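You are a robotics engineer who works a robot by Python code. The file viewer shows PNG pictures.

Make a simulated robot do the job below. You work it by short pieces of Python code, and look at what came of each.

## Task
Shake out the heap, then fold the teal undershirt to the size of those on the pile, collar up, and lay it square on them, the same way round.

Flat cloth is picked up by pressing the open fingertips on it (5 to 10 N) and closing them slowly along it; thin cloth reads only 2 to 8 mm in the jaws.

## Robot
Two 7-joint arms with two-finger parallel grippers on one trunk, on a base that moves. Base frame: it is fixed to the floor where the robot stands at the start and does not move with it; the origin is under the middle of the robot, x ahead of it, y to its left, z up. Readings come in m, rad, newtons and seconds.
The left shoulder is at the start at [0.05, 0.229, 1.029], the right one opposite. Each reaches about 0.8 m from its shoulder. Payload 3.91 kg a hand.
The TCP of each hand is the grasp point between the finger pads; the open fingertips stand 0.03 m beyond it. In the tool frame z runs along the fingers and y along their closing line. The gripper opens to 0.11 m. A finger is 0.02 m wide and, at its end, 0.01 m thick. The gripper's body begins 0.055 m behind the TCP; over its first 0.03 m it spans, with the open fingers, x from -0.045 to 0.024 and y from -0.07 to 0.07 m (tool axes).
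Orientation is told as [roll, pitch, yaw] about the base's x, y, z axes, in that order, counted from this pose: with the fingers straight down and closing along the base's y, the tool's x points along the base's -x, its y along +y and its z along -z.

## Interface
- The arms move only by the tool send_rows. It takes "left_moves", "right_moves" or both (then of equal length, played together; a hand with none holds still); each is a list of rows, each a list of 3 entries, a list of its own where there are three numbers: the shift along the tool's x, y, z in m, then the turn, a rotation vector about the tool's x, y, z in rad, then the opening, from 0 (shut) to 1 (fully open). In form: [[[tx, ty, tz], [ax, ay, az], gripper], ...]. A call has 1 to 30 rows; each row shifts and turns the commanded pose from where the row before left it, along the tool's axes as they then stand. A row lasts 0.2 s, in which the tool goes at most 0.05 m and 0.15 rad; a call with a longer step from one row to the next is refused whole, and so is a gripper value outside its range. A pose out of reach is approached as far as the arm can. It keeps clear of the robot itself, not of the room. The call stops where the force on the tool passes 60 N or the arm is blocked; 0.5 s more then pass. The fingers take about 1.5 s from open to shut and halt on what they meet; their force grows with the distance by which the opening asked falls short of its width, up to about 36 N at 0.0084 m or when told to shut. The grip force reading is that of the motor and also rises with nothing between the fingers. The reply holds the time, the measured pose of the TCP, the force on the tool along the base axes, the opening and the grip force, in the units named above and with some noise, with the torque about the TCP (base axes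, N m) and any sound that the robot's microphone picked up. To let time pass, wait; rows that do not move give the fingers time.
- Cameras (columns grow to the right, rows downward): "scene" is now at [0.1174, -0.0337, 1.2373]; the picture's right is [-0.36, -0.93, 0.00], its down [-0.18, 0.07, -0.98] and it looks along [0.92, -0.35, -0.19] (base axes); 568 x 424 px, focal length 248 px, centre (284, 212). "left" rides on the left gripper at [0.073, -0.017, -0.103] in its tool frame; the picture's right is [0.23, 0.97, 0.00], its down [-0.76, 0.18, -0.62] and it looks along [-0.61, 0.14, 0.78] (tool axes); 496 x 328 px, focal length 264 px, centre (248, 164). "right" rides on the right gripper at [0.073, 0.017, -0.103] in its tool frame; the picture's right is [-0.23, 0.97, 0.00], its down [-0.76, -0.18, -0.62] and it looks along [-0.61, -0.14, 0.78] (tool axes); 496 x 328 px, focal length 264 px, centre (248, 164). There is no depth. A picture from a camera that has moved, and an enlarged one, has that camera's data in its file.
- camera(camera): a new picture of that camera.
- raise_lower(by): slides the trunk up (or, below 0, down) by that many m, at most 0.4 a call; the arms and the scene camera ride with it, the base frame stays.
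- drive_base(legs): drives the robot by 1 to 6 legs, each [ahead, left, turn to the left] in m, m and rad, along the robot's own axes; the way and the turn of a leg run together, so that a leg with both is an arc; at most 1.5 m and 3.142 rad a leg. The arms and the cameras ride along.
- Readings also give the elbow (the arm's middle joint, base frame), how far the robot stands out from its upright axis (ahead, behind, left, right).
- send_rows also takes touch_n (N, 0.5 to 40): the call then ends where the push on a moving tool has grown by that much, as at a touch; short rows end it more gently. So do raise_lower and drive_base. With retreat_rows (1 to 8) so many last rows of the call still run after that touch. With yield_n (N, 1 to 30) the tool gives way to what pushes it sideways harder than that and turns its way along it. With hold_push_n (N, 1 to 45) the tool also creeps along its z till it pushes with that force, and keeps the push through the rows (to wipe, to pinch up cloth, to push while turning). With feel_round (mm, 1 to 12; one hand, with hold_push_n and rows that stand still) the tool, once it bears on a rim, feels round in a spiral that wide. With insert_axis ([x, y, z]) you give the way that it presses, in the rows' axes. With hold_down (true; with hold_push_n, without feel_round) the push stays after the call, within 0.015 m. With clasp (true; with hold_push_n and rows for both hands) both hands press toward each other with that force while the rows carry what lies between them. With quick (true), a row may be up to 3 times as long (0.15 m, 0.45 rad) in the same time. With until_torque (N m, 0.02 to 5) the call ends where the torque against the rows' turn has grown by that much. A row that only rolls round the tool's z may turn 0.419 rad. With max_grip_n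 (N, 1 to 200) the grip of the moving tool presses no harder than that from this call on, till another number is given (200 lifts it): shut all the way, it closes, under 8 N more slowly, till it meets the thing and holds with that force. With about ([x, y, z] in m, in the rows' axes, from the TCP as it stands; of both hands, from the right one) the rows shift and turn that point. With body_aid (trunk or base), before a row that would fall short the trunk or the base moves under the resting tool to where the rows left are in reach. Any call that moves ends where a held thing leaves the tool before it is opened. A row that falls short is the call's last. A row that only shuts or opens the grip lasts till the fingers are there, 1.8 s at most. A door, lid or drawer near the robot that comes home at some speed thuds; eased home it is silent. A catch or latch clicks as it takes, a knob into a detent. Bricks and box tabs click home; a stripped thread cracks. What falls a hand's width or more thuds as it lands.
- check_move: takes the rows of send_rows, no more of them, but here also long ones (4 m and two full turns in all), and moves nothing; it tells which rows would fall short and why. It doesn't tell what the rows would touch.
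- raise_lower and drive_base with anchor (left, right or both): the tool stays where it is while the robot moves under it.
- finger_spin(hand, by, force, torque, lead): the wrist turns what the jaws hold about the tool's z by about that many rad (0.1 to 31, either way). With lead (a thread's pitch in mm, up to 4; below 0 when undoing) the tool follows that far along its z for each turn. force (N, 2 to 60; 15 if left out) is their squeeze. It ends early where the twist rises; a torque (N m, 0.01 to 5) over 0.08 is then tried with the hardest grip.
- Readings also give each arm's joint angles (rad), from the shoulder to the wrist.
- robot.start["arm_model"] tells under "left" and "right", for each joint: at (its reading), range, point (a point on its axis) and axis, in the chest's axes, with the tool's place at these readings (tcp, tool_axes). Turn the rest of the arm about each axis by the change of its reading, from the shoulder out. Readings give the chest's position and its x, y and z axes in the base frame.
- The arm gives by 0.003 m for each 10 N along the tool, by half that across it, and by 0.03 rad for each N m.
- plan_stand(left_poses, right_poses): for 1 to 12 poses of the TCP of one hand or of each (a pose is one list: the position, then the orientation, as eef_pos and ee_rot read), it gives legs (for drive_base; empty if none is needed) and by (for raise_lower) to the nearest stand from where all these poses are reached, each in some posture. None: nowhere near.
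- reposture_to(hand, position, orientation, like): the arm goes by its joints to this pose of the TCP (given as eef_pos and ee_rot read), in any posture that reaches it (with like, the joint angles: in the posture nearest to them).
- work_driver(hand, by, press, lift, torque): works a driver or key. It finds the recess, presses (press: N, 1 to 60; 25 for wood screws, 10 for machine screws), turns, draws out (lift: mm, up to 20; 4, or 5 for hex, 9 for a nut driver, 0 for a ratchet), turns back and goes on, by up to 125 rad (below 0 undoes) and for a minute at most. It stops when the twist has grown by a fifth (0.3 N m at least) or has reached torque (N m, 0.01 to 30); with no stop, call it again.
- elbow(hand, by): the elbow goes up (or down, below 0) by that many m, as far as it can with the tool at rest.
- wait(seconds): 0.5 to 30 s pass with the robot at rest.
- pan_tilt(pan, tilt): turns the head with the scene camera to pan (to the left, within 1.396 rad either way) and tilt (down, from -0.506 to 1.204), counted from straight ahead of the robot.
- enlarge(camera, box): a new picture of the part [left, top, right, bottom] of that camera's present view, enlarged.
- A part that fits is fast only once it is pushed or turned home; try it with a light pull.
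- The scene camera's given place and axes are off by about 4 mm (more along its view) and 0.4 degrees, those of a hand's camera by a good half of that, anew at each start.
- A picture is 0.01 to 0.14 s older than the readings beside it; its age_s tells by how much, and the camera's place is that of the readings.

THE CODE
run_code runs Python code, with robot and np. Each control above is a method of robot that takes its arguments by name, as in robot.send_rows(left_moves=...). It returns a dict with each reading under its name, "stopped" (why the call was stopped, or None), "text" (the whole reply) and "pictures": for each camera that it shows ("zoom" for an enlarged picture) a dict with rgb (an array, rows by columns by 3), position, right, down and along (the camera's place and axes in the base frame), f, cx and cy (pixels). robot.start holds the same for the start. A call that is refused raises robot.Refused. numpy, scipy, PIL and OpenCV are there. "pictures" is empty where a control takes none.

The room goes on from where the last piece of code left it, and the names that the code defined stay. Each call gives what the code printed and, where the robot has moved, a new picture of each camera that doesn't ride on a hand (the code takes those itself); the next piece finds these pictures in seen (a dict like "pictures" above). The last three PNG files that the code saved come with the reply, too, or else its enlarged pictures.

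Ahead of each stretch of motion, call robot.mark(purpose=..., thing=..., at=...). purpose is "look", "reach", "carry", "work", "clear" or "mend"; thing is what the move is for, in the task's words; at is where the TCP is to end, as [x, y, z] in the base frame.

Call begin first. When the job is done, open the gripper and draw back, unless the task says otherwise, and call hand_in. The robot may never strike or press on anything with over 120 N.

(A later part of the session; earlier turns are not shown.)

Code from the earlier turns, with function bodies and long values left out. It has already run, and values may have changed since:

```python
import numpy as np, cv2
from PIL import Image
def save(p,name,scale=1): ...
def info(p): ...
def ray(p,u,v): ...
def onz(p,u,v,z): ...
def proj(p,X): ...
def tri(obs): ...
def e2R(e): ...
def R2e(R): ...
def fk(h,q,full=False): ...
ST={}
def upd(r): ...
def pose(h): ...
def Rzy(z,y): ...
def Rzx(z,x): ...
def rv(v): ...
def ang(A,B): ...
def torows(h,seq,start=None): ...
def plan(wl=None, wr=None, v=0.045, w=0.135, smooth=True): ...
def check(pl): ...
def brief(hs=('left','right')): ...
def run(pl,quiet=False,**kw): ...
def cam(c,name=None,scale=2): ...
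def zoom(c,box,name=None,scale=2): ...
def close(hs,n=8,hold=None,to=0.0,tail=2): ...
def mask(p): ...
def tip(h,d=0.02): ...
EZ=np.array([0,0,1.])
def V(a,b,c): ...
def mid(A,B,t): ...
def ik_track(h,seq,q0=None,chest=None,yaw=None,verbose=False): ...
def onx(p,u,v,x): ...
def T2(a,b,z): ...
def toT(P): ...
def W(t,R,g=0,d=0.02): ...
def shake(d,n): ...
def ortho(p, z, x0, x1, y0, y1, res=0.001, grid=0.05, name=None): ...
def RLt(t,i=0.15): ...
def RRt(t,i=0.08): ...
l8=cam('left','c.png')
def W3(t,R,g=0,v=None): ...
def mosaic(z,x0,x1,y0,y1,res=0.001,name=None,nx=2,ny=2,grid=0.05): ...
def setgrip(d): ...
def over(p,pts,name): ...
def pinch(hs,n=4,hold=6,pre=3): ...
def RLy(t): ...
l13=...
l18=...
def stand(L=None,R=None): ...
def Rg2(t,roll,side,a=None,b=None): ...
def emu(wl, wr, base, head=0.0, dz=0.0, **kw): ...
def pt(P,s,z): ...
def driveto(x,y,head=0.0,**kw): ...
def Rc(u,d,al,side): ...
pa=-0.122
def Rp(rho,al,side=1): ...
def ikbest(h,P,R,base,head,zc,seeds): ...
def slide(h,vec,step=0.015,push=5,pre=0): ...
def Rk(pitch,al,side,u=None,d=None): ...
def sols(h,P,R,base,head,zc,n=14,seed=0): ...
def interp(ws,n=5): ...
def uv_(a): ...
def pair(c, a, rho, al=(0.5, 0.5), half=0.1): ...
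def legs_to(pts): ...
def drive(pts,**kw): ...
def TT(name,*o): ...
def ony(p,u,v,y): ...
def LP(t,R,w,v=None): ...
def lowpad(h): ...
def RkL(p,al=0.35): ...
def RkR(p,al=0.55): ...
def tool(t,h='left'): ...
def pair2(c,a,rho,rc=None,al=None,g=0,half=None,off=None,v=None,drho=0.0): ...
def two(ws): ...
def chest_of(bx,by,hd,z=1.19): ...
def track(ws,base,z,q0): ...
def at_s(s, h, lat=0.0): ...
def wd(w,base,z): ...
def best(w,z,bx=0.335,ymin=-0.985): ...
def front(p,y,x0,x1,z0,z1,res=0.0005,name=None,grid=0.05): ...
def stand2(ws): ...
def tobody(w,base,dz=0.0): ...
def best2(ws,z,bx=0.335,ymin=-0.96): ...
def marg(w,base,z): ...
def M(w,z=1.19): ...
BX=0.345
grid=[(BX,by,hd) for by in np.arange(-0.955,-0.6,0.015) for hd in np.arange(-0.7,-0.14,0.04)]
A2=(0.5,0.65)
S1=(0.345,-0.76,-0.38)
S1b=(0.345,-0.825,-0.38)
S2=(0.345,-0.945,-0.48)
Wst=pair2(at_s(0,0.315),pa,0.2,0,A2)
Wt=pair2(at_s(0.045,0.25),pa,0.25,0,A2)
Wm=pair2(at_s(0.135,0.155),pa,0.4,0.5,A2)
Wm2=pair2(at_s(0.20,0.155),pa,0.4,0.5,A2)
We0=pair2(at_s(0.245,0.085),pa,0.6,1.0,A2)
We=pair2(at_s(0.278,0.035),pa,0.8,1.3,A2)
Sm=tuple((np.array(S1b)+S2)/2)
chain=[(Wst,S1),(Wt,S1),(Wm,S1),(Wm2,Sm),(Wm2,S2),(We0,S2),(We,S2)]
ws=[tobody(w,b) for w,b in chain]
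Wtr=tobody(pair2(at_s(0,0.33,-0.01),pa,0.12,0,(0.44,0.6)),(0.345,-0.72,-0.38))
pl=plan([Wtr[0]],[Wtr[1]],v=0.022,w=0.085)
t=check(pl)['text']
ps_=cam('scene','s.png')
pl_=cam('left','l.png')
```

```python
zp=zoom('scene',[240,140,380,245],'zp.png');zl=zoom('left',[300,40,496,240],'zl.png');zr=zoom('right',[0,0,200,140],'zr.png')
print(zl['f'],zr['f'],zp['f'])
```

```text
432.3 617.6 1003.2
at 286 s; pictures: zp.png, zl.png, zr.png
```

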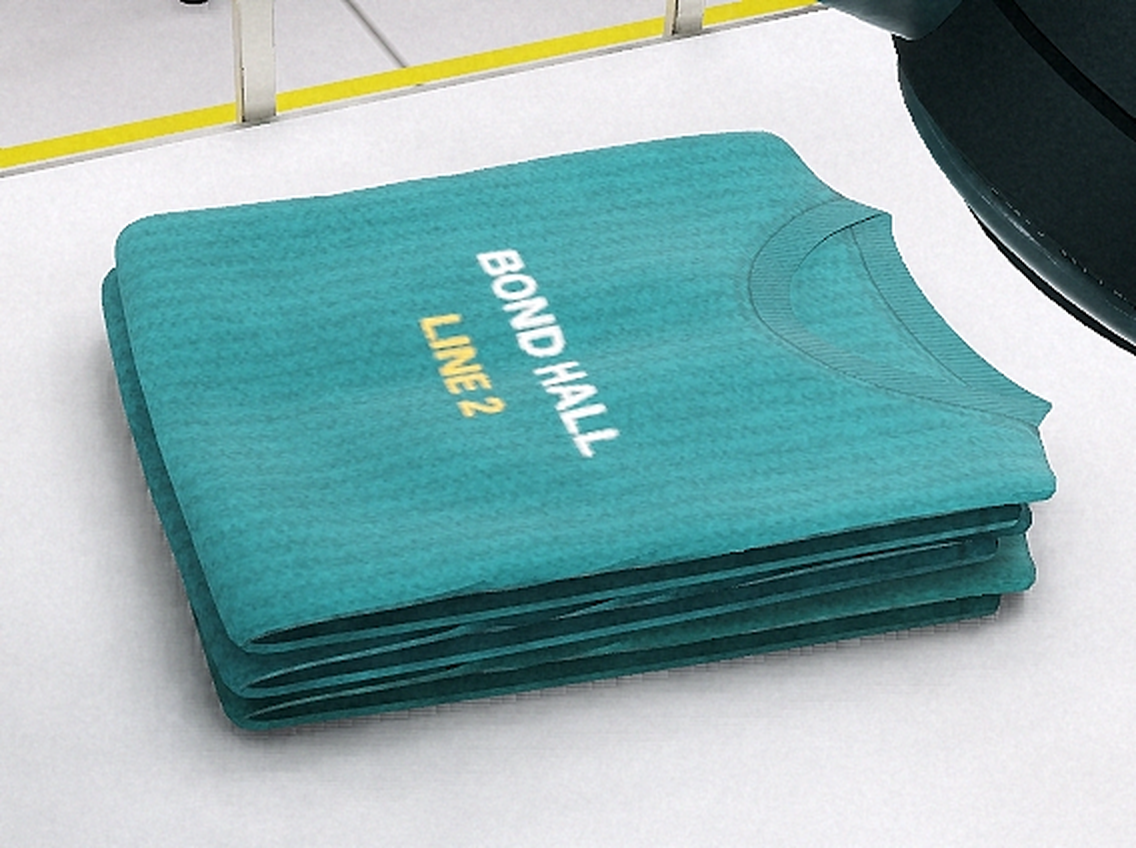

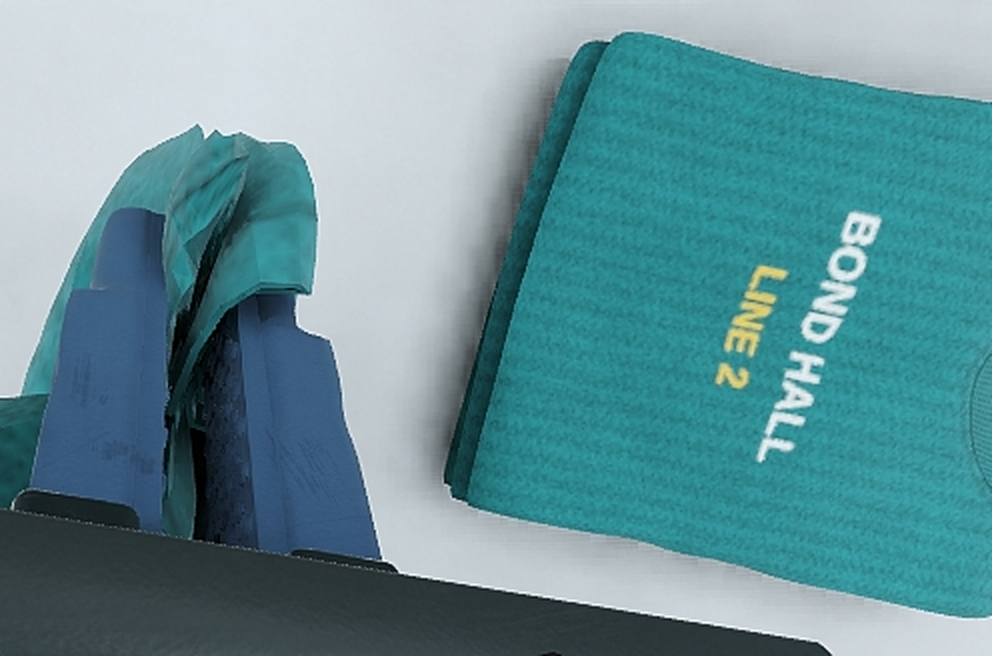

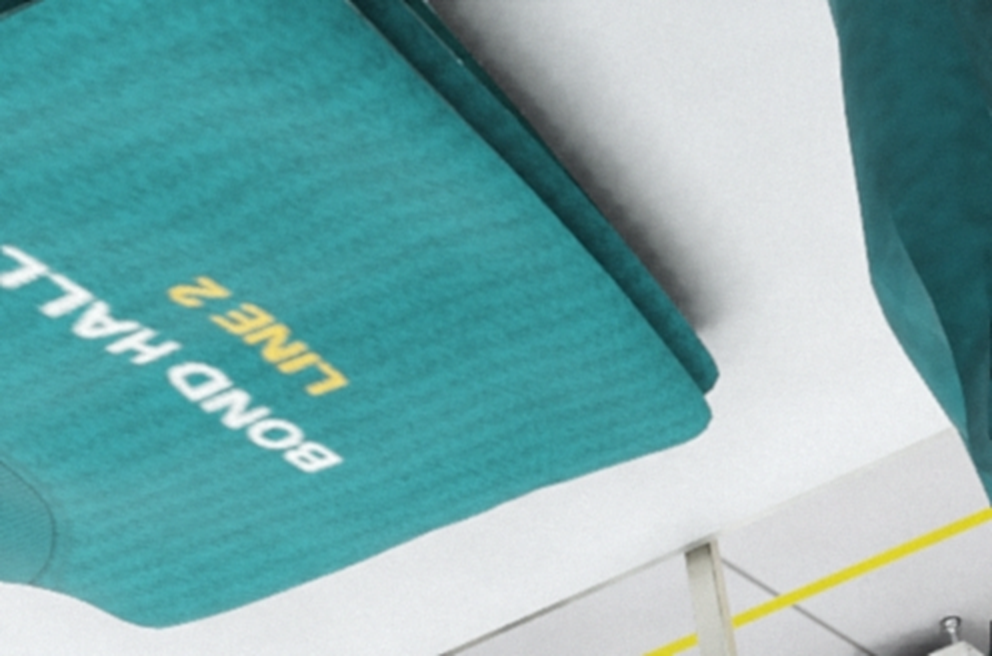

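```python
b1=TT('B bottom-left',(zp,478,256),(zl,849,211),(zr,342,461))
b2=TT('L of LINE bl',(zp,421,318),(zl,754,265),(zr,349,381))
b3=TT('last L end',(zp,594,457),(zl,759,463),(zr,5,246))
b4=TT('2 end',(zp,470,416),(zl,717,386),(zr,206,278))
zt=np.mean([b1[2],b2[2],b3[2],b4[2]]);print('top',zt)
for nm,p,pts in (('scene',zp,[(130,222),(240,640),(1053,495),(775,135),(890,214),(1052,403)]),('left',zl,[(620,35),(468,503)]),('right',zr,[(710,420),(150,627)])):
    print(nm,[toT(onz(p,u/2,v/2,zt-0.004)).round(3).tolist()[:2] for u,v in pts])
print('edge',[toT(onz(ps_,u/2,v/2,0.802)).round(3).tolist() for u,v in [(625,727),(800,640),(975,557)]],'leg foot',toT(onz(ps_,815/2,718/2,0.0)).round(3))
a=ortho(zp,zt,0.75,1.2,-1.12,-0.64,0.0006,0.05);b=ortho(pl_,zt,0.75,1.2,-1.12,-0.64,0.0006,0.05)
Image.fromarray(np.hstack([a,b])).save('o.png')
ze=zoom('scene',[380,250,520,370],'ze.png')
for lat in (0,0.03,0.06):
    print('end',lat,stand2([pair2(at_s(0.275,0.035,lat),pa,0.8,1.3,A2)]))
    print('start',lat,stand2([pair2(at_s(0,0.32,lat),pa,0.15,0,A2)]))
```

```text
B bottom-left [ 1.03  -0.892  0.862] [[7.6, -4.1], [1.8, 4.4], [12.8, -5.0]]
L of LINE bl [ 0.999 -0.851  0.86 ] [[6.9, -2.8], [2.6, 4.1], [13.3, -4.3]]
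last L end [ 0.89  -0.876  0.862] [[6.5, -4.4], [1.3, 3.2], [13.0, -5.9]]
2 end [ 0.932 -0.843  0.861] [[6.8, -4.4], [1.0, 3.0], [11.4, -5.3]]
top 0.8612094949085072
scene [[1.116, -0.755], [0.848, -0.712], [0.808, -1.022], [1.074, -1.059], [0.996, -1.071], [0.855, -1.055]]
left [[1.113, -0.755], [0.855, -0.715]]
right [[1.107, -0.769], [1.074, -1.087]]
edge [[0.494, -0.674, 0.802], [0.498, -0.89, 0.802], [0.499, -1.165, 0.802]] leg foot [ 0.517 -1.271  0.   ]
end 0 None
start 0 None
end 0.03 None
start 0.03 None
end 0.06 None
start 0.06 None
at 286 s; pictures: scene, o.png, ze.png
```

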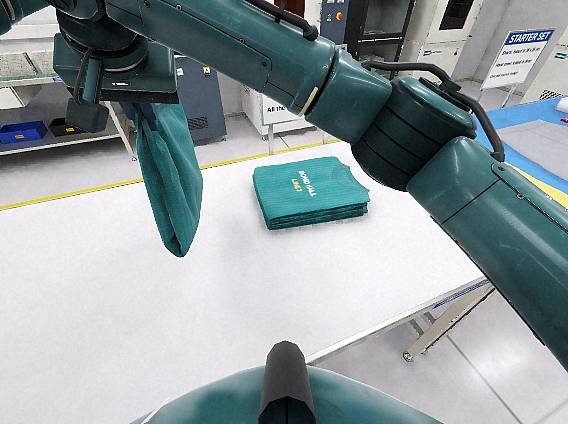

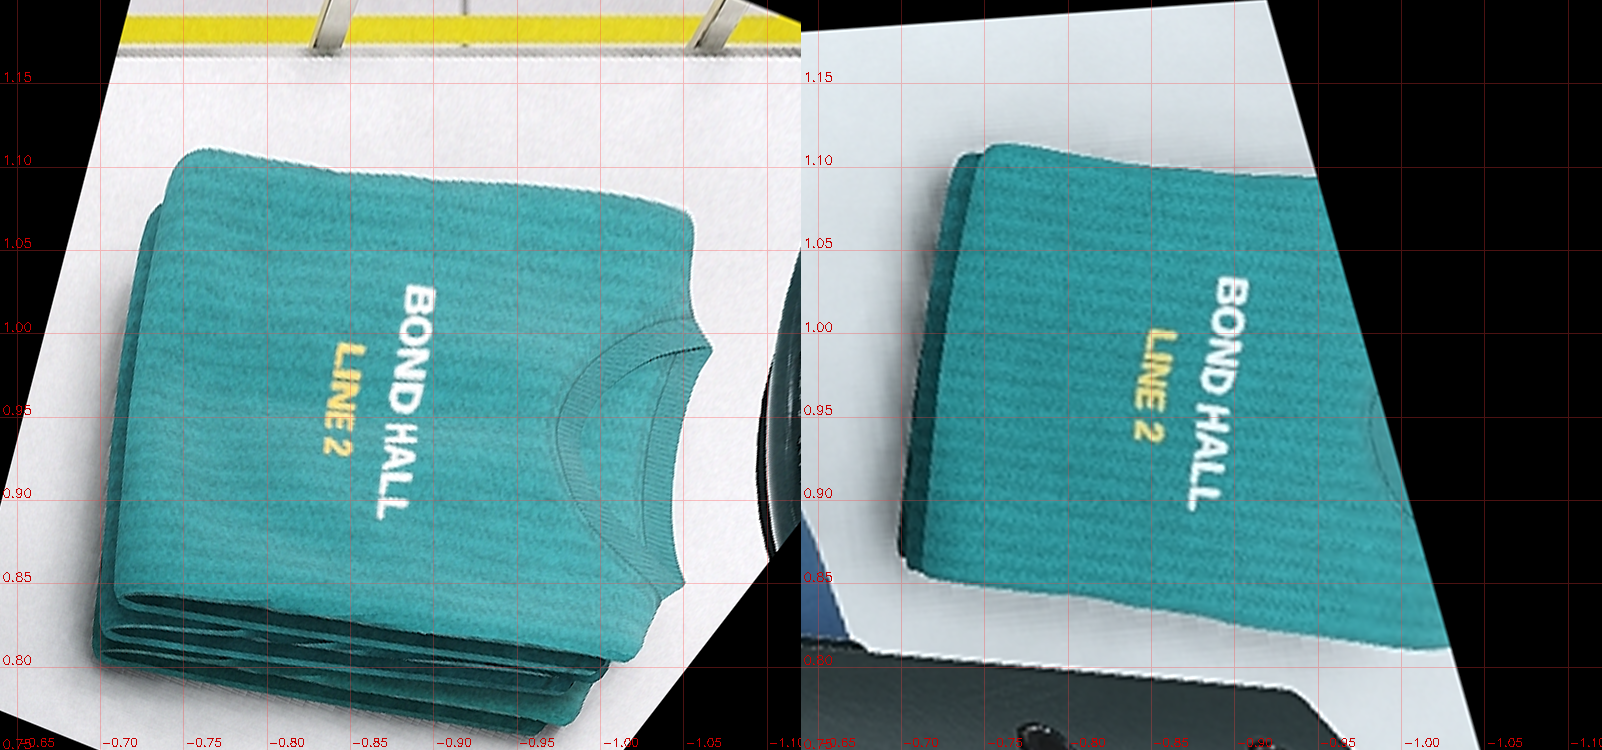

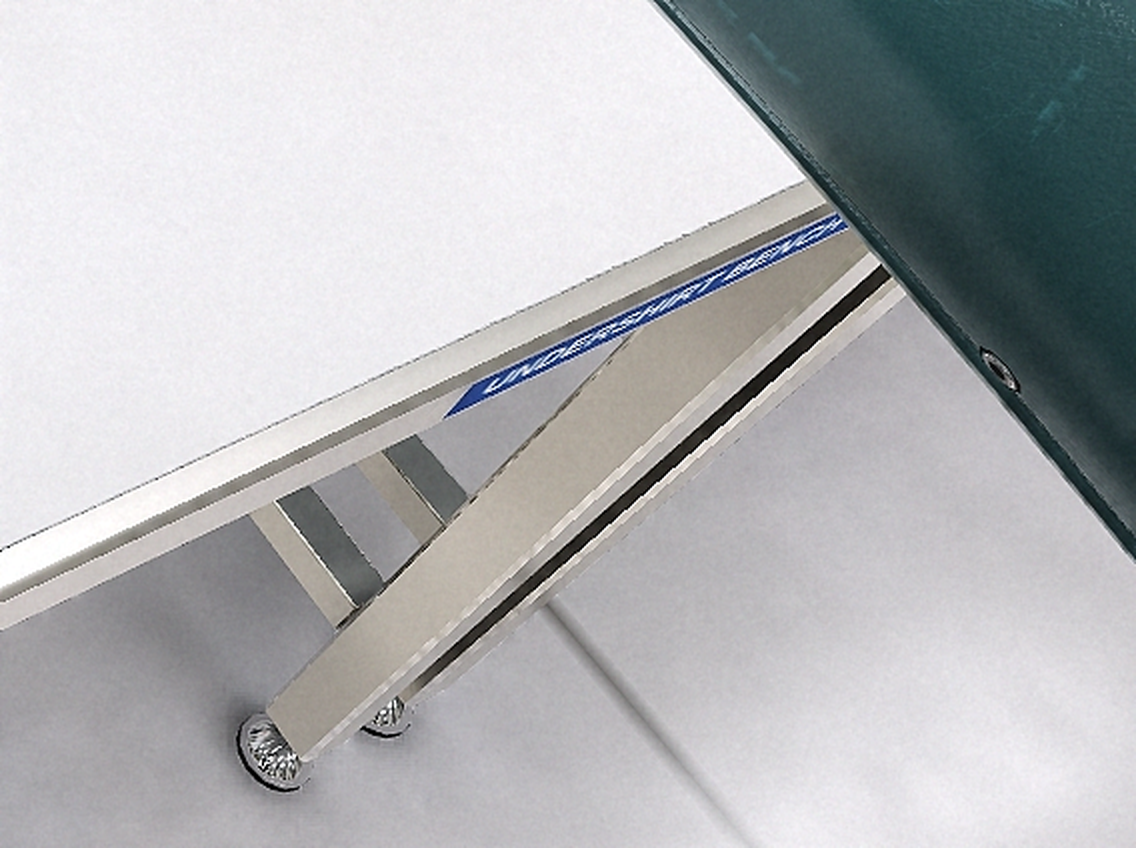

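```python
def stand1(L=None,R=None):
    f=lambda e:[float(x) for x in list(e[0])+list(R2e(e[1]))]
    kw={}
    if L: kw['left_poses']=[f(e) for e in L]
    if R: kw['right_poses']=[f(e) for e in R]
    q=robot.plan_stand(**kw);x,y,h=ST['robot x, y, heading']
    if q.get('legs') is None: return q['text']
    for a,l,t in q['legs']:
        hm=h+t/2;k=1.0 if abs(t)<1e-6 else np.sin(t/2)/(t/2)
        x+=k*(a*np.cos(hm)-l*np.sin(hm));y+=k*(a*np.sin(hm)+l*np.cos(hm));h+=t
    return toT(np.array([x,y,0]))[:2].round(3).tolist(),round(h+0.034,2),q['by'],q['legs']
for lat in (-0.15,-0.1,-0.06,-0.03,0,0.03,0.06,0.1):
    w=pair2(at_s(0.1,0.2,lat),pa,0.3,0,A2)
    print(lat,'L',stand1([w[0]]),'\n     both',stand1([w[0]],[w[1]]))
```

```text
-0.15 L ([0.211, -0.66], -0.91, 0.0, [[0.0, -0.15, 0.0], [0.0, 0.0, -0.524]]) 
     both ([0.252, -0.757], -0.65, -0.1, [[0.075, -0.225, 0.0], [0.0, 0.0, -0.262]])
-0.1 L ([0.267, -0.521], -1.43, 0.0, [[0.0, 0.0, -1.047]]) 
     both ([0.293, -0.855], -0.39, -0.1, [[0.15, -0.3, 0.0]])
-0.06 L ([0.293, -0.855], -0.65, -0.1, [[0.15, -0.3, 0.0], [0.0, 0.0, -0.262]]) 
     both ([0.293, -0.855], -0.39, -0.1, [[0.15, -0.3, 0.0]])
-0.03 L ([0.28, -0.688], -1.43, -0.1, [[0.075, -0.15, 0.0], [0.0, 0.0, -1.047]]) 
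     both ([0.293, -0.855], -0.39, -0.1, [[0.15, -0.3, 0.0]])
0 L ([0.252, -0.757], -1.43, 0.0, [[0.075, -0.225, 0.0], [0.0, 0.0, -1.047]]) 
     both legs: None
by: None
0.03 L ([0.293, -0.855], -1.43, -0.1, [[0.15, -0.3, 0.0], [0.0, 0.0, -1.047]]) 
     both legs: None
by: None
0.06 L ([0.293, -0.855], -1.43, -0.1, [[0.15, -0.3, 0.0], [0.0, 0.0, -1.047]]) 
     both legs: None
by: None
0.1 L ([0.293, -0.855], -1.43, -0.1, [[0.15, -0.3, 0.0], [0.0, 0.0, -1.047]]) 
     both legs: None
by: None
at 286 s; pictures: scene
```

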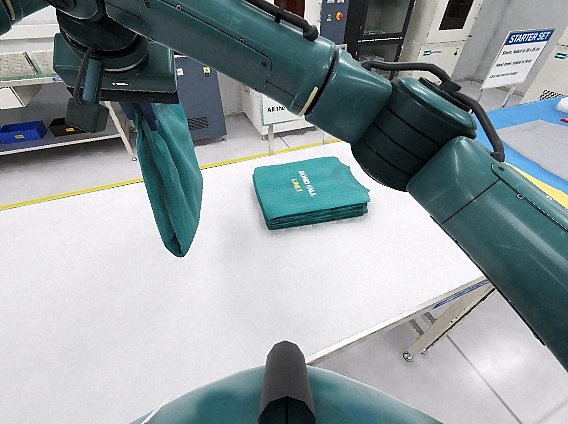

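```python
def probe(a,l,dh=0.0,dz=0.0,D=0.575):
    x,y,h=ST['robot x, y, heading'];c=np.array([x+a*np.cos(h)-l*np.sin(h),y+a*np.sin(h)+l*np.cos(h),ST['chest position'][2]+dz]);Q=rv([0,0,h+dh]);P={}
    for s,k in((1,'L'),(-1,'R')):
        P[k]=[]
        for d in ([1,0,0],[0,s,0],[0.7,0,0.7],[0.7,0.7*s,0]):
            d=np.array(d,float);d/=np.linalg.norm(d);z=Q@d;xx=np.cross(np.cross(z,EZ),z);xx/=np.linalg.norm(xx)
            P[k].append((c+Q@np.array([0.05,0.229*s,0])+z*(D+0.19),Rzx(z,xx)))
    return toT(c).round(3)[:2].tolist(),stand1(P['L'],P['R'])
for a,l in ((0.075,-0.15),(0.15,-0.3),(0.075,-0.075),(0.15,-0.225),(0.225,-0.375),(0.075,0),(0.15,-0.15),(0.075,0.075)):
    print(a,l,probe(a,l),'| low',probe(a,l,dz=-0.1)[1],'| head0',probe(a,l,dh=0.262)[1])
```

```text
code116:4: UserWarning: Gimbal lock detected. Setting third angle to zero since it is not possible to uniquely determine all angles.
  if L: kw['left_poses']=[f(e) for e in L]
code116:5: UserWarning: Gimbal lock detected. Setting third angle to zero since it is not possible to uniquely determine all angles.
  if R: kw['right_poses']=[f(e) for e in R]
0.075 -0.15 ([0.28, -0.688], 'legs: None\nby: None') | low ([0.28, -0.688], -0.39, -0.1, [[0.075, -0.15, 0.0]]) | head0 ([0.28, -0.688], -0.12, 0.0, [[0.075, -0.15, 0.0], [0.0, 0.0, 0.262]])
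0.15 -0.3 ([0.293, -0.855], 'legs: None\nby: None') | low ([0.293, -0.855], -0.39, -0.1, [[0.15, -0.3, 0.0]]) | head0 ([0.293, -0.855], -0.12, 0.0, [[0.15, -0.3, 0.0], [0.0, 0.0, 0.262]])
0.075 -0.075 ([0.309, -0.618], 'legs: None\nby: None') | low ([0.309, -0.618], -0.39, -0.1, [[0.075, -0.075, 0.0]]) | head0 legs: None
by: None
0.15 -0.225 ([0.321, -0.786], 'legs: None\nby: None') | low legs: None
by: None | head0 legs: None
by: None
0.225 -0.375 ([0.334, -0.953], 'legs: None\nby: None') | low legs: None
by: None | head0 legs: None
by: None
0.075 0 ([0.337, -0.549], 'legs: None\nby: None') | low legs: None
by: None | head0 legs: None
by: None
0.15 -0.15 ([0.35, -0.716], 'legs: None\nby: None') | low legs: None
by: None | head0 legs: None
by: None
0.075 0.075 ([0.365, -0.48], 'legs: None\nby: None') | low legs: None
by: None | head0 legs: None
by: None
at 286 s; pictures: scene
```

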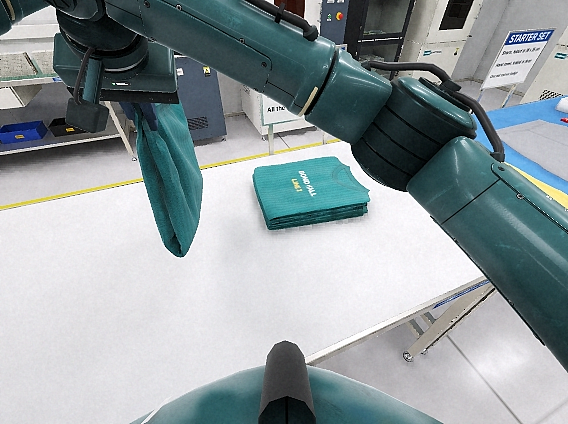

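```python
import os,glob
print(sorted(glob.glob('*.png')))
pics={}
def walk(n,v,d=0):
    if isinstance(v,dict):
        if 'rgb' in v and 'along' in v: pics[n]=v
        elif d<2:
            for k,x in list(v.items()): walk(n+'.'+str(k),x,d+1)
for n,v in list(globals().items()):
    if n not in('pics',) and not n.startswith('__'): walk(n,v)
walk('start',robot.start['pictures'])
hp={n:p for n,p in pics.items() if p['rgb'].shape[0]==328}
print([(n,np.round(p['along'],2).tolist(),np.round(p['position'],2).tolist()) for n,p in hp.items()])
print(robot.start['stands out'])
ims=[]
for n,p in hp.items():
    im=cv2.resize(p['rgb'],(248,164),interpolation=cv2.INTER_AREA);cv2.putText(im,n,(2,14),0,0.5,(255,0,0),1);ims.append(im)
while len(ims)%6: ims.append(np.zeros_like(ims[0]))
Image.fromarray(np.vstack([np.hstack(ims[i:i+6]) for i in range(0,len(ims),6)])).save('sheet.png')
```

```text
['a.png', 'a0.png', 'b.png', 'b0.png', 'c.png', 'f.png', 'l.png', 'l0.png', 'm.png', 'o.png', 'o0.png', 'r.png', 'r0.png', 's.png', 's1.png', 's2.png', 'z0.png', 'z1.png', 'z2.png', 'z3.png', 'zb.png', 'ze.png', 'zl.png', 'zp.png', 'zr.png', 'zr2.png', 'zs.png', 'zs2.png']
[('l0', [0.6, 0.15, -0.79], [0.42, 0.03, 1.23]), ('l2', [0.6, 0.12, -0.79], [0.64, -0.16, 1.47]), ('l3', [-0.14, 0.4, -0.91], [0.87, -0.1, 1.02]), ('l4', [-0.14, 0.4, -0.91], [0.87, -0.12, 0.95]), ('l5', [0.18, -0.67, -0.72], [0.76, -0.05, 1.77]), ('r4', [0.61, -0.16, -0.78], [0.55, -0.39, 1.48]), ('r4z', [0.61, -0.16, -0.78], [0.55, -0.39, 1.48]), ('r5', [-0.06, 0.79, -0.61], [0.73, -0.39, 1.25]), ('r6', [0.01, 0.79, -0.61], [0.72, -0.3, 1.26]), ('r7', [0.31, 0.73, -0.61], [0.68, -0.26, 1.26]), ('l6', [0.77, 0.39, -0.5], [0.72, -0.0, 1.63]), ('r8', [0.68, -0.56, -0.48], [0.71, -0.38, 1.63]), ('l7', [0.65, 0.46, -0.6], [0.65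, -0.01, 1.24]), ('r9', [0.58, -0.56, -0.59], [0.64, -0.38, 1.17]), ('l8', [-0.12, 0.49, -0.86], [0.38, -0.02, 0.97]), ('l9', [-0.11, -0.13, -0.98], [0.79, 0.09, 1.08]), ('r10', [-0.17, -0.6, -0.78], [0.74, -0.35, 1.04]), ('l10', [-0.11, -0.13, -0.98], [0.91, 0.06, 1.08]), ('r11', [-0.17, -0.6, -0.78], [0.86, -0.38, 1.04]), ('l11', [-0.1, -0.14, -0.98], [0.98, 0.06, 0.96]), ('r12', [-0.16, -0.6, -0.78], [0.87, -0.39, 0.93]), ('l12', [0.03, -0.14, -0.99], [0.69, 0.05, 1.28]), ('r13', [0.09, -0.61, -0.79], [0.75, -0.39, 1.05]), ('j1', [0.03, -0.14, -0.99], [0.69, 0.05, 1.28]), ('l13', [-0.61, 0.13, -0.78], [0.69, 0.0, 1.01]), ('l14', [-0.12, -0.14, -0.98], [0.93, 0.06, 1.05]), ('l15', [-0.11, -0.14, -0.98], [0.73, 0.07, 1.0]), ('r14', [0.32, -0.62, -0.72], [0.69, -0.39, 0.95]), ('l16', [-0.53, -0.12, -0.84], [0.86, 0.04, 1.05]), ('r15', [-0.16, -0.6, -0.78], [0.68, -0.41, 1.02]), ('l17', [-0.53, -0.12, -0.84], [0.86, 0.04, 1.05]), ('l18', [-0.52, 0.35, -0.78], [0.78, -0.03, 1.03]), ('l19', [-0.12, 0.61, -0.79], [0.78, 0.13, 1.01]), ('l20', [0.67, 0.24, -0.7], [0.53, -0.41, 1.0]), ('r20', [-0.36, 0.22, -0.91], [0.84, -0.4, 1.02]), ('l21', [0.67, 0.24, -0.7], [0.53, -0.42, 0.93]), ('r21', [-0.36, 0.22, -0.91], [0.85, -0.42, 0.95]), ('l22', [0.68, 0.16, -0.72], [0.52, -0.29, 1.11]), ('r22', [-0.36, 0.13, -0.93], [0.84, -0.29, 1.13]), ('l23', [0.68, 0.16, -0.72], [0.51, 0.04, 1.11]), ('r23', [-0.36, 0.12, -0.93], [0.83, 0.05, 1.13]), ('l24', [0.69, -0.12, -0.72], [0.5, 0.21, 0.97]), ('r24', [-0.25, -0.06, -0.97], [0.81, 0.2, 1.0]), ('l25', [0.68, 0.09, -0.73], [0.51, 0.26, 1.03]), ('r25', [-0.26, 0.27, -0.93], [0.79, 0.2, 1.05]), ('l26', [-0.12, 0.61, -0.79], [0.71, 0.11, 0.95]), ('l27', [-0.12, 0.62, -0.78], [0.71, 0.12, 0.94]), ('l28', [-0.17, -0.98, 0.04], [0.76, 0.63, 0.8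]), ('r28', [0.92, -0.38, 0.08], [0.41, 0.56, 0.81]), ('lz', [-0.17, -0.98, 0.04], [0.76, 0.63, 0.8]), ('rz', [0.92, -0.38, 0.08], [0.41, 0.56, 0.81]), ('l29', [-0.33, -0.94, 0.0], [0.83, 0.52, 0.86]), ('r29', [0.91, -0.4, 0.08], [0.48, 0.47, 0.85]), ('pl_', [-0.22, 0.01, -0.98], [0.99, -0.58, 1.34]), ('pr_', [0.91, -0.26, -0.32], [0.65, -0.51, 1.25]), ('zl', [-0.22, 0.01, -0.98], [0.99, -0.58, 1.34]), ('zr', [0.91, -0.26, -0.32], [0.65, -0.51, 1.25]), ('zr2', [0.91, -0.41, 0.04], [0.5, 0.46, 0.83]), ('p', [0.91, -0.26, -0.32], [0.65, -0.51, 1.25]), ('start.right', [0.61, -0.14, -0.78], [0.28, -0.2, 1.24]), ('start.left', [0.6, 0.15, -0.79], [0.42, 0.03, 1.23])]
[0.54, 0.3, 0.3, 0.5]
at 286 s; pictures: sheet.png
```

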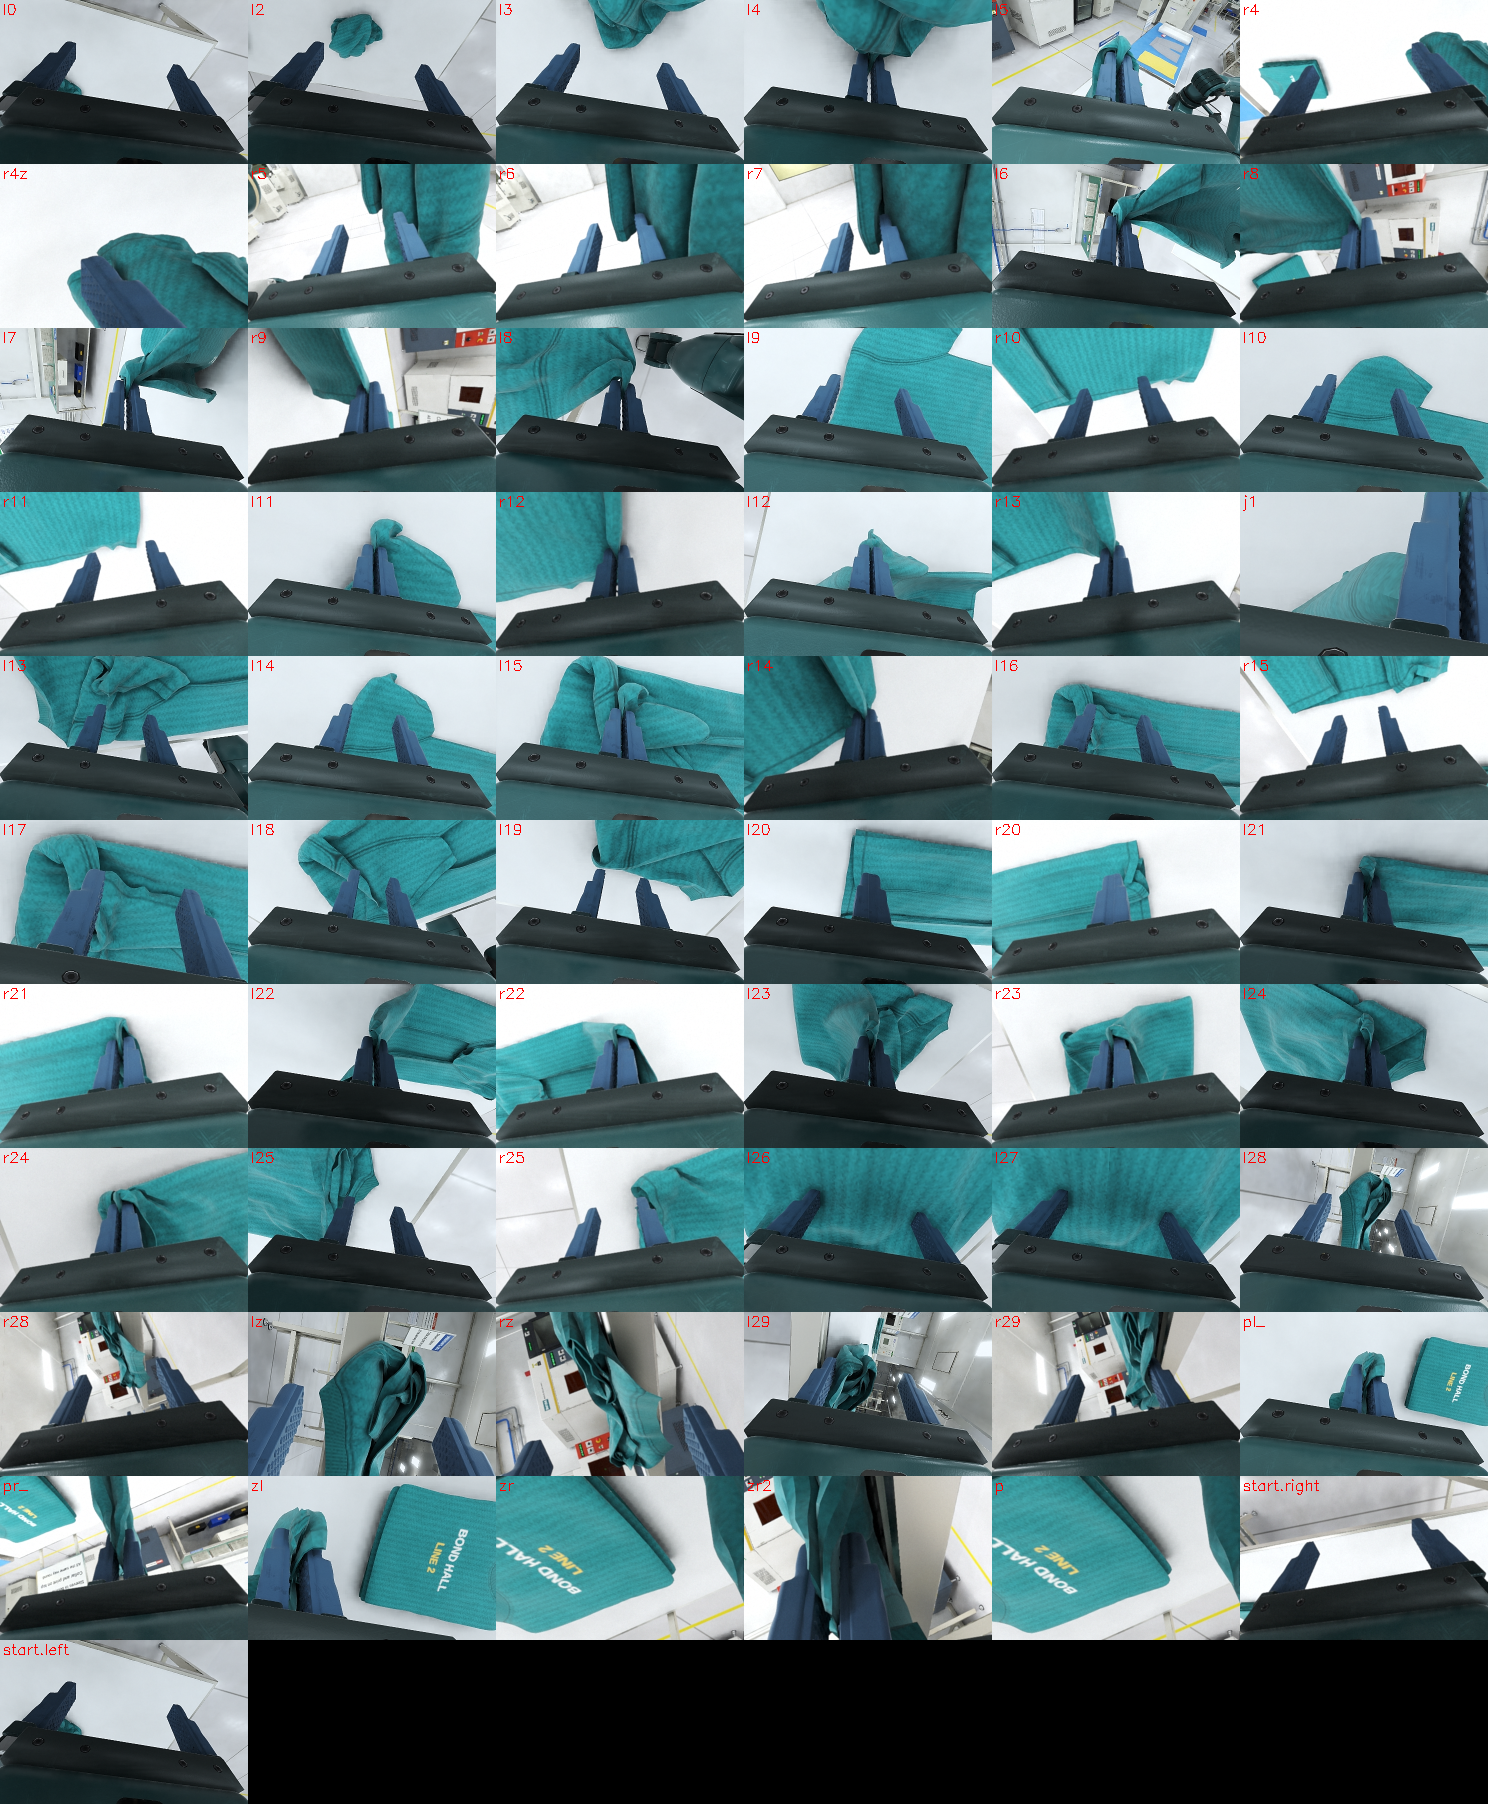

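```python
save(l8,'a.png',2);save(l13,'b.png',2);save(l18,'c.png',2)
import warnings;warnings.filterwarnings('ignore')
def probe(a,l,dh=0.0,dz=0.0,D=0.575):
    x,y,h=ST['robot x, y, heading'];c=np.array([x+a*np.cos(h)-l*np.sin(h),y+a*np.sin(h)+l*np.cos(h),ST['chest position'][2]+dz]);Q=rv([0,0,h+dh]);P={}
    for s,k in((1,'L'),(-1,'R')):
        P[k]=[]
        for d in ([1,0.1*s,0.1],[0.1,s,0.1],[0.6,0.2*s,0.75],[0.7,0.7*s,-0.15],[0.2,0.6*s,-0.75] if False else [0.8,0.2*s,-0.3]):
            d=np.array(d,float);d/=np.linalg.norm(d);z=Q@d;xx=np.cross(np.cross(z,EZ),z);xx/=np.linalg.norm(xx)
            P[k].append((c+Q@np.array([0.05,0.229*s,0])+z*(D+0.19),Rzx(z,xx)))
    r=stand1(P['L'],P['R'])
    return '-' if isinstance(r,str) else (r[0][0],r[1],r[2])
cands=((0,0),(0.075,-0.15),(0.15,-0.3),(0.075,-0.075),(0.15,-0.225),(0.075,0),(0.15,-0.15))
for dh in (0,0.262,0.524):
    for dz in (0.09,0,-0.1,-0.2):
        print(dh,dz,[probe(a,l,dh,dz) for a,l in cands])
```

```text
0 0.09 ['-', '-', '-', '-', '-', '-', '-']
0 0 [(0.267, -0.39, 0.0), '-', '-', '-', '-', '-', '-']
0 -0.1 [(0.267, -0.39, -0.1), (0.28, -0.39, -0.1), (0.293, -0.39, -0.1), (0.309, -0.39, -0.1), '-', '-', '-']
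0 -0.2 [(0.267, -0.39, -0.2), (0.28, -0.39, -0.2), (0.293, -0.39, -0.2), (0.309, -0.39, -0.2), '-', '-', '-']
0.262 0.09 ['-', '-', '-', '-', '-', '-', '-']
0.262 0 [(0.267, -0.12, 0.0), (0.28, -0.12, 0.0), (0.293, -0.12, 0.0), '-', '-', '-', '-']
0.262 -0.1 [(0.267, -0.12, -0.1), (0.28, -0.12, -0.1), (0.293, -0.12, -0.1), (0.309, -0.12, -0.1), (0.321, -0.12, -0.1), (0.337, -0.12, -0.1), (0.35, -0.12, -0.1)]
0.262 -0.2 [(0.267, -0.12, -0.2), (0.28, -0.12, -0.2), (0.293, -0.12, -0.2), (0.309, -0.12, -0.2), (0.321, -0.12, -0.2), (0.337, -0.12, -0.2), (0.35, -0.12, -0.2)]
0.524 0.09 ['-', '-', '-', '-', '-', '-', '-']
0.524 0 [(0.267, 0.14, 0.0), (0.28, 0.14, 0.0), (0.293, 0.14, 0.0), '-', '-', '-', '-']
0.524 -0.1 [(0.267, 0.14, -0.1), (0.28, 0.14, -0.1), (0.293, 0.14, -0.1), (0.309, 0.14, -0.1), (0.321, 0.14, -0.1), (0.337, 0.14, -0.1), (0.35, 0.14, -0.1)]
0.524 -0.2 [(0.267, 0.14, -0.2), (0.28, 0.14, -0.2), (0.293, 0.14, -0.2), (0.309, 0.14, -0.2), (0.321, 0.14, -0.2), (0.337, 0.14, -0.2), (0.35, 0.14, -0.2)]
at 286 s; pictures: scene, a.png, b.png, c.png
```

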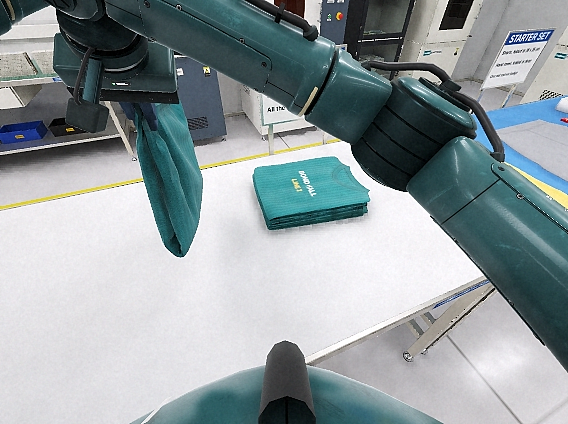

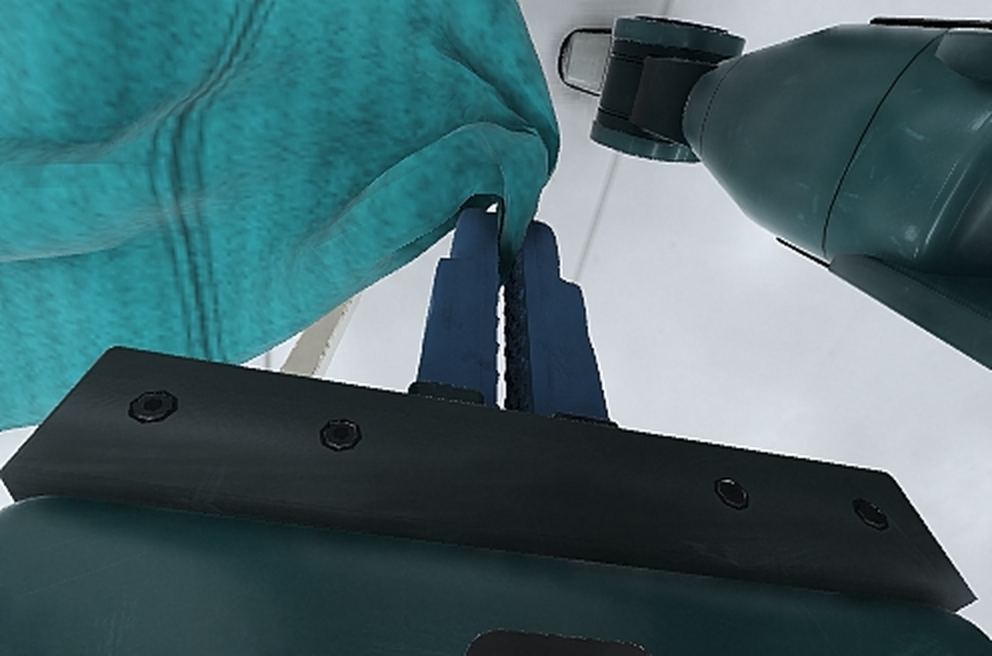

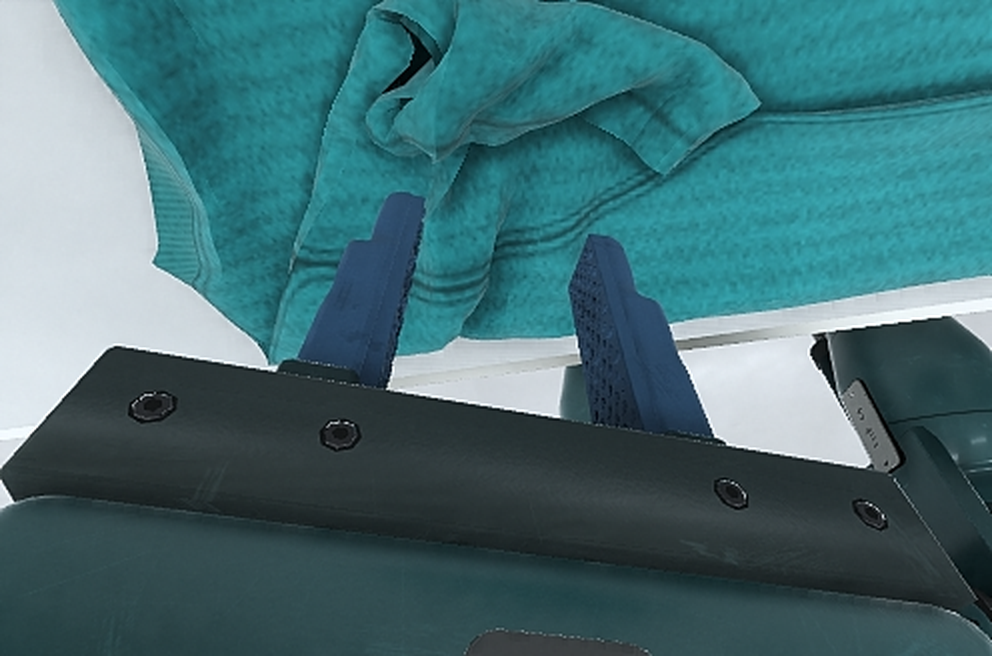

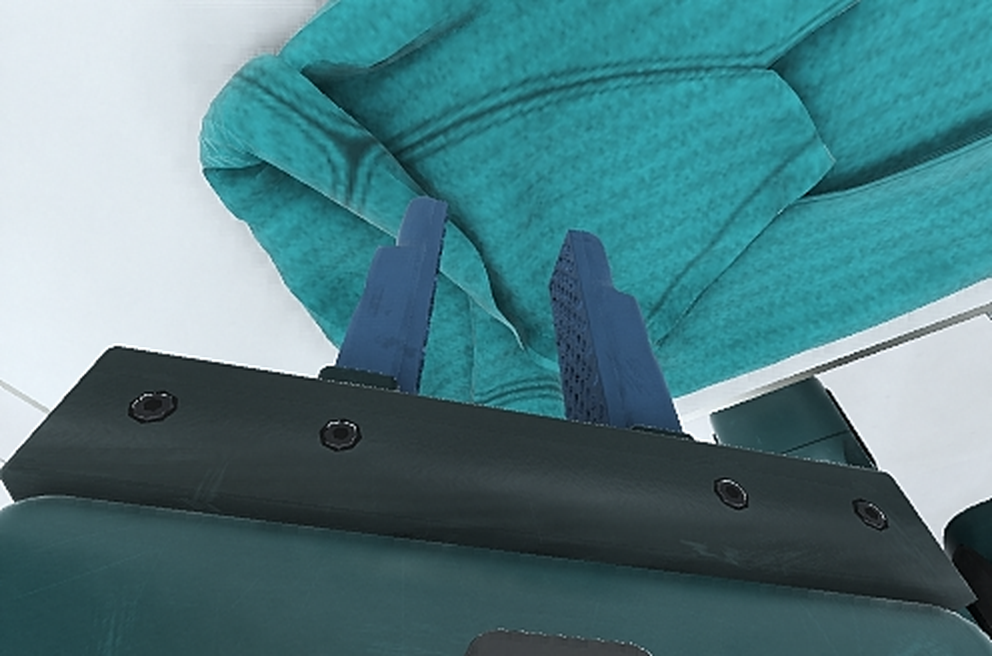

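```python
for a,l in ((0.15,-0.375),(0.225,-0.45),(0.225,-0.525),(0.15,-0.45),(0.075,-0.075),(0.15,-0.3)):
    x,y,h=ST['robot x, y, heading'];c=toT(np.array([x+a*np.cos(h)-l*np.sin(h),y+a*np.sin(h)+l*np.cos(h),0])).round(3)
    print(c[:2],[probe(a,l,dh,-0.1) for dh in (0.262,0,-0.262)])
def xmax(hd): return 0.497-(0.134*np.cos(hd)+0.161*abs(np.sin(hd)))
Ffold=np.array([0.982,-0.724]);pa=-0.125;ZP=0.860
def at_s(s,h,lat=0.0): return (Ffold[0]+s*np.sin(pa)+lat*np.cos(pa),Ffold[1]-s*np.cos(pa)+lat*np.sin(pa),ZP+h)
grid=[(float(xmax(hd)),float(by),float(hd)) for by in np.arange(-0.985,-0.6,0.015) for hd in np.arange(-0.7,0.05,0.04)]
z=1.09
for al in ((0.5,0.65),(0.6,0.72),(0.7,0.8)):
    Ms=np.max([M(pair2(at_s(0,0.305),pa,r_,0,al),z) for r_ in (0,0.2,0.4)],0)
    Me=M(pair2(at_s(0.278,0.035),pa,0.8,1.3,al),z)
    print(al,'start',round(Ms.max(),3),np.round(grid[Ms.argmax()],3),'end',round(Me.max(),3),np.round(grid[Me.argmax()],3))
    for dlt in (0,0.06):
      res=[]
      for s_,h_ in ((0.105,0.185),(0.125,0.165),(0.145,0.145),(0.165,0.125),(0.185,0.105)):
        if dlt==0: s_+=0.02
        for r_ in (0.1,0.3,0.5):
            a1=np.minimum(Ms,M(pair2(at_s(s_,h_),pa,r_,0.5,al),z));a2=np.minimum(Me,M(pair2(at_s(s_+dlt,h_),pa,r_,0.5,al),z));i,j=a1.argmax(),a2.argmax()
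            res.append((round(float(min(a1[i],a2[j])),4),s_,r_,np.round(grid[i],3).tolist(),round(float(a1[i]),3),np.round(grid[j],3).tolist(),round(float(a2[j]),3)))
      print('   plain',dlt);[print('     ',x) for x in sorted(res)[::-1][:2]]
```

```text
[ 0.265 -0.925] [(0.265, -0.12, -0.1), (0.265, -0.39, -0.1), (0.265, -0.65, -0.1)]
[ 0.306 -1.022] ['-', '-', '-']
[ 0.278 -1.092] ['-', '-', '-']
[ 0.236 -0.994] [(0.236, -0.12, -0.1), (0.236, -0.39, -0.1), (0.236, -0.65, -0.1)]
[ 0.309 -0.618] [(0.309, -0.12, -0.1), (0.309, -0.39, -0.1), '-']
[ 0.293 -0.855] [(0.293, -0.12, -0.1), (0.293, -0.39, -0.1), (0.293, -0.65, -0.1)]
(0.5, 0.65) start -0.006 [ 0.354 -0.91  -0.06 ] end 0.027 [ 0.305 -0.985 -0.46 ]
   plain 0
      (-0.0061, 0.205, 0.3, [0.354, -0.91, -0.06], -0.006, [0.321, -0.985, -0.3], 0.003)
      (-0.0061, 0.205, 0.1, [0.354, -0.91, -0.06], -0.006, [0.326, -0.985, -0.26], -0.002)
   plain 0.06
      (-0.0061, 0.185, 0.3, [0.354, -0.91, -0.06], -0.006, [0.313, -0.985, -0.38], 0.011)
      (-0.0061, 0.185, 0.1, [0.354, -0.91, -0.06], -0.006, [0.317, -0.985, -0.34], 0.005)
(0.6, 0.72) start 0.006 [ 0.36  -0.895 -0.02 ] end 0.039 [ 0.309 -0.985 -0.42 ]
   plain 0
      (0.0065, 0.205, 0.1, [0.36, -0.895, -0.02], 0.006, [0.331, -0.985, -0.22], 0.008)
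      (0.0065, 0.185, 0.3, [0.36, -0.895, -0.02], 0.006, [0.331, -0.985, -0.22], 0.012)
   plain 0.06
      (0.0065, 0.185, 0.3, [0.36, -0.895, -0.02], 0.006, [0.321, -0.985, -0.3], 0.022)
      (0.0065, 0.185, 0.1, [0.36, -0.895, -0.02], 0.006, [0.326, -0.985, -0.26], 0.017)
(0.7, 0.8) start 0.02 [ 0.36 -0.85 -0.02] end 0.047 [ 0.317 -0.985 -0.34 ]
   plain 0
      (0.0117, 0.205, 0.1, [0.36, -0.865, -0.02], 0.012, [0.336, -0.985, -0.18], 0.013)
      (0.0116, 0.185, 0.3, [0.354, -0.865, -0.06], 0.012, [0.336, -0.985, -0.18], 0.017)
   plain 0.06
      (0.0184, 0.165, 0.1, [0.36, -0.85, -0.02], 0.02, [0.336, -0.985, -0.18], 0.018)
      (0.0171, 0.185, 0.1, [0.354, -0.85, -0.06], 0.017, [0.331, -0.985, -0.22], 0.022)
at 286 s; pictures: scene
```

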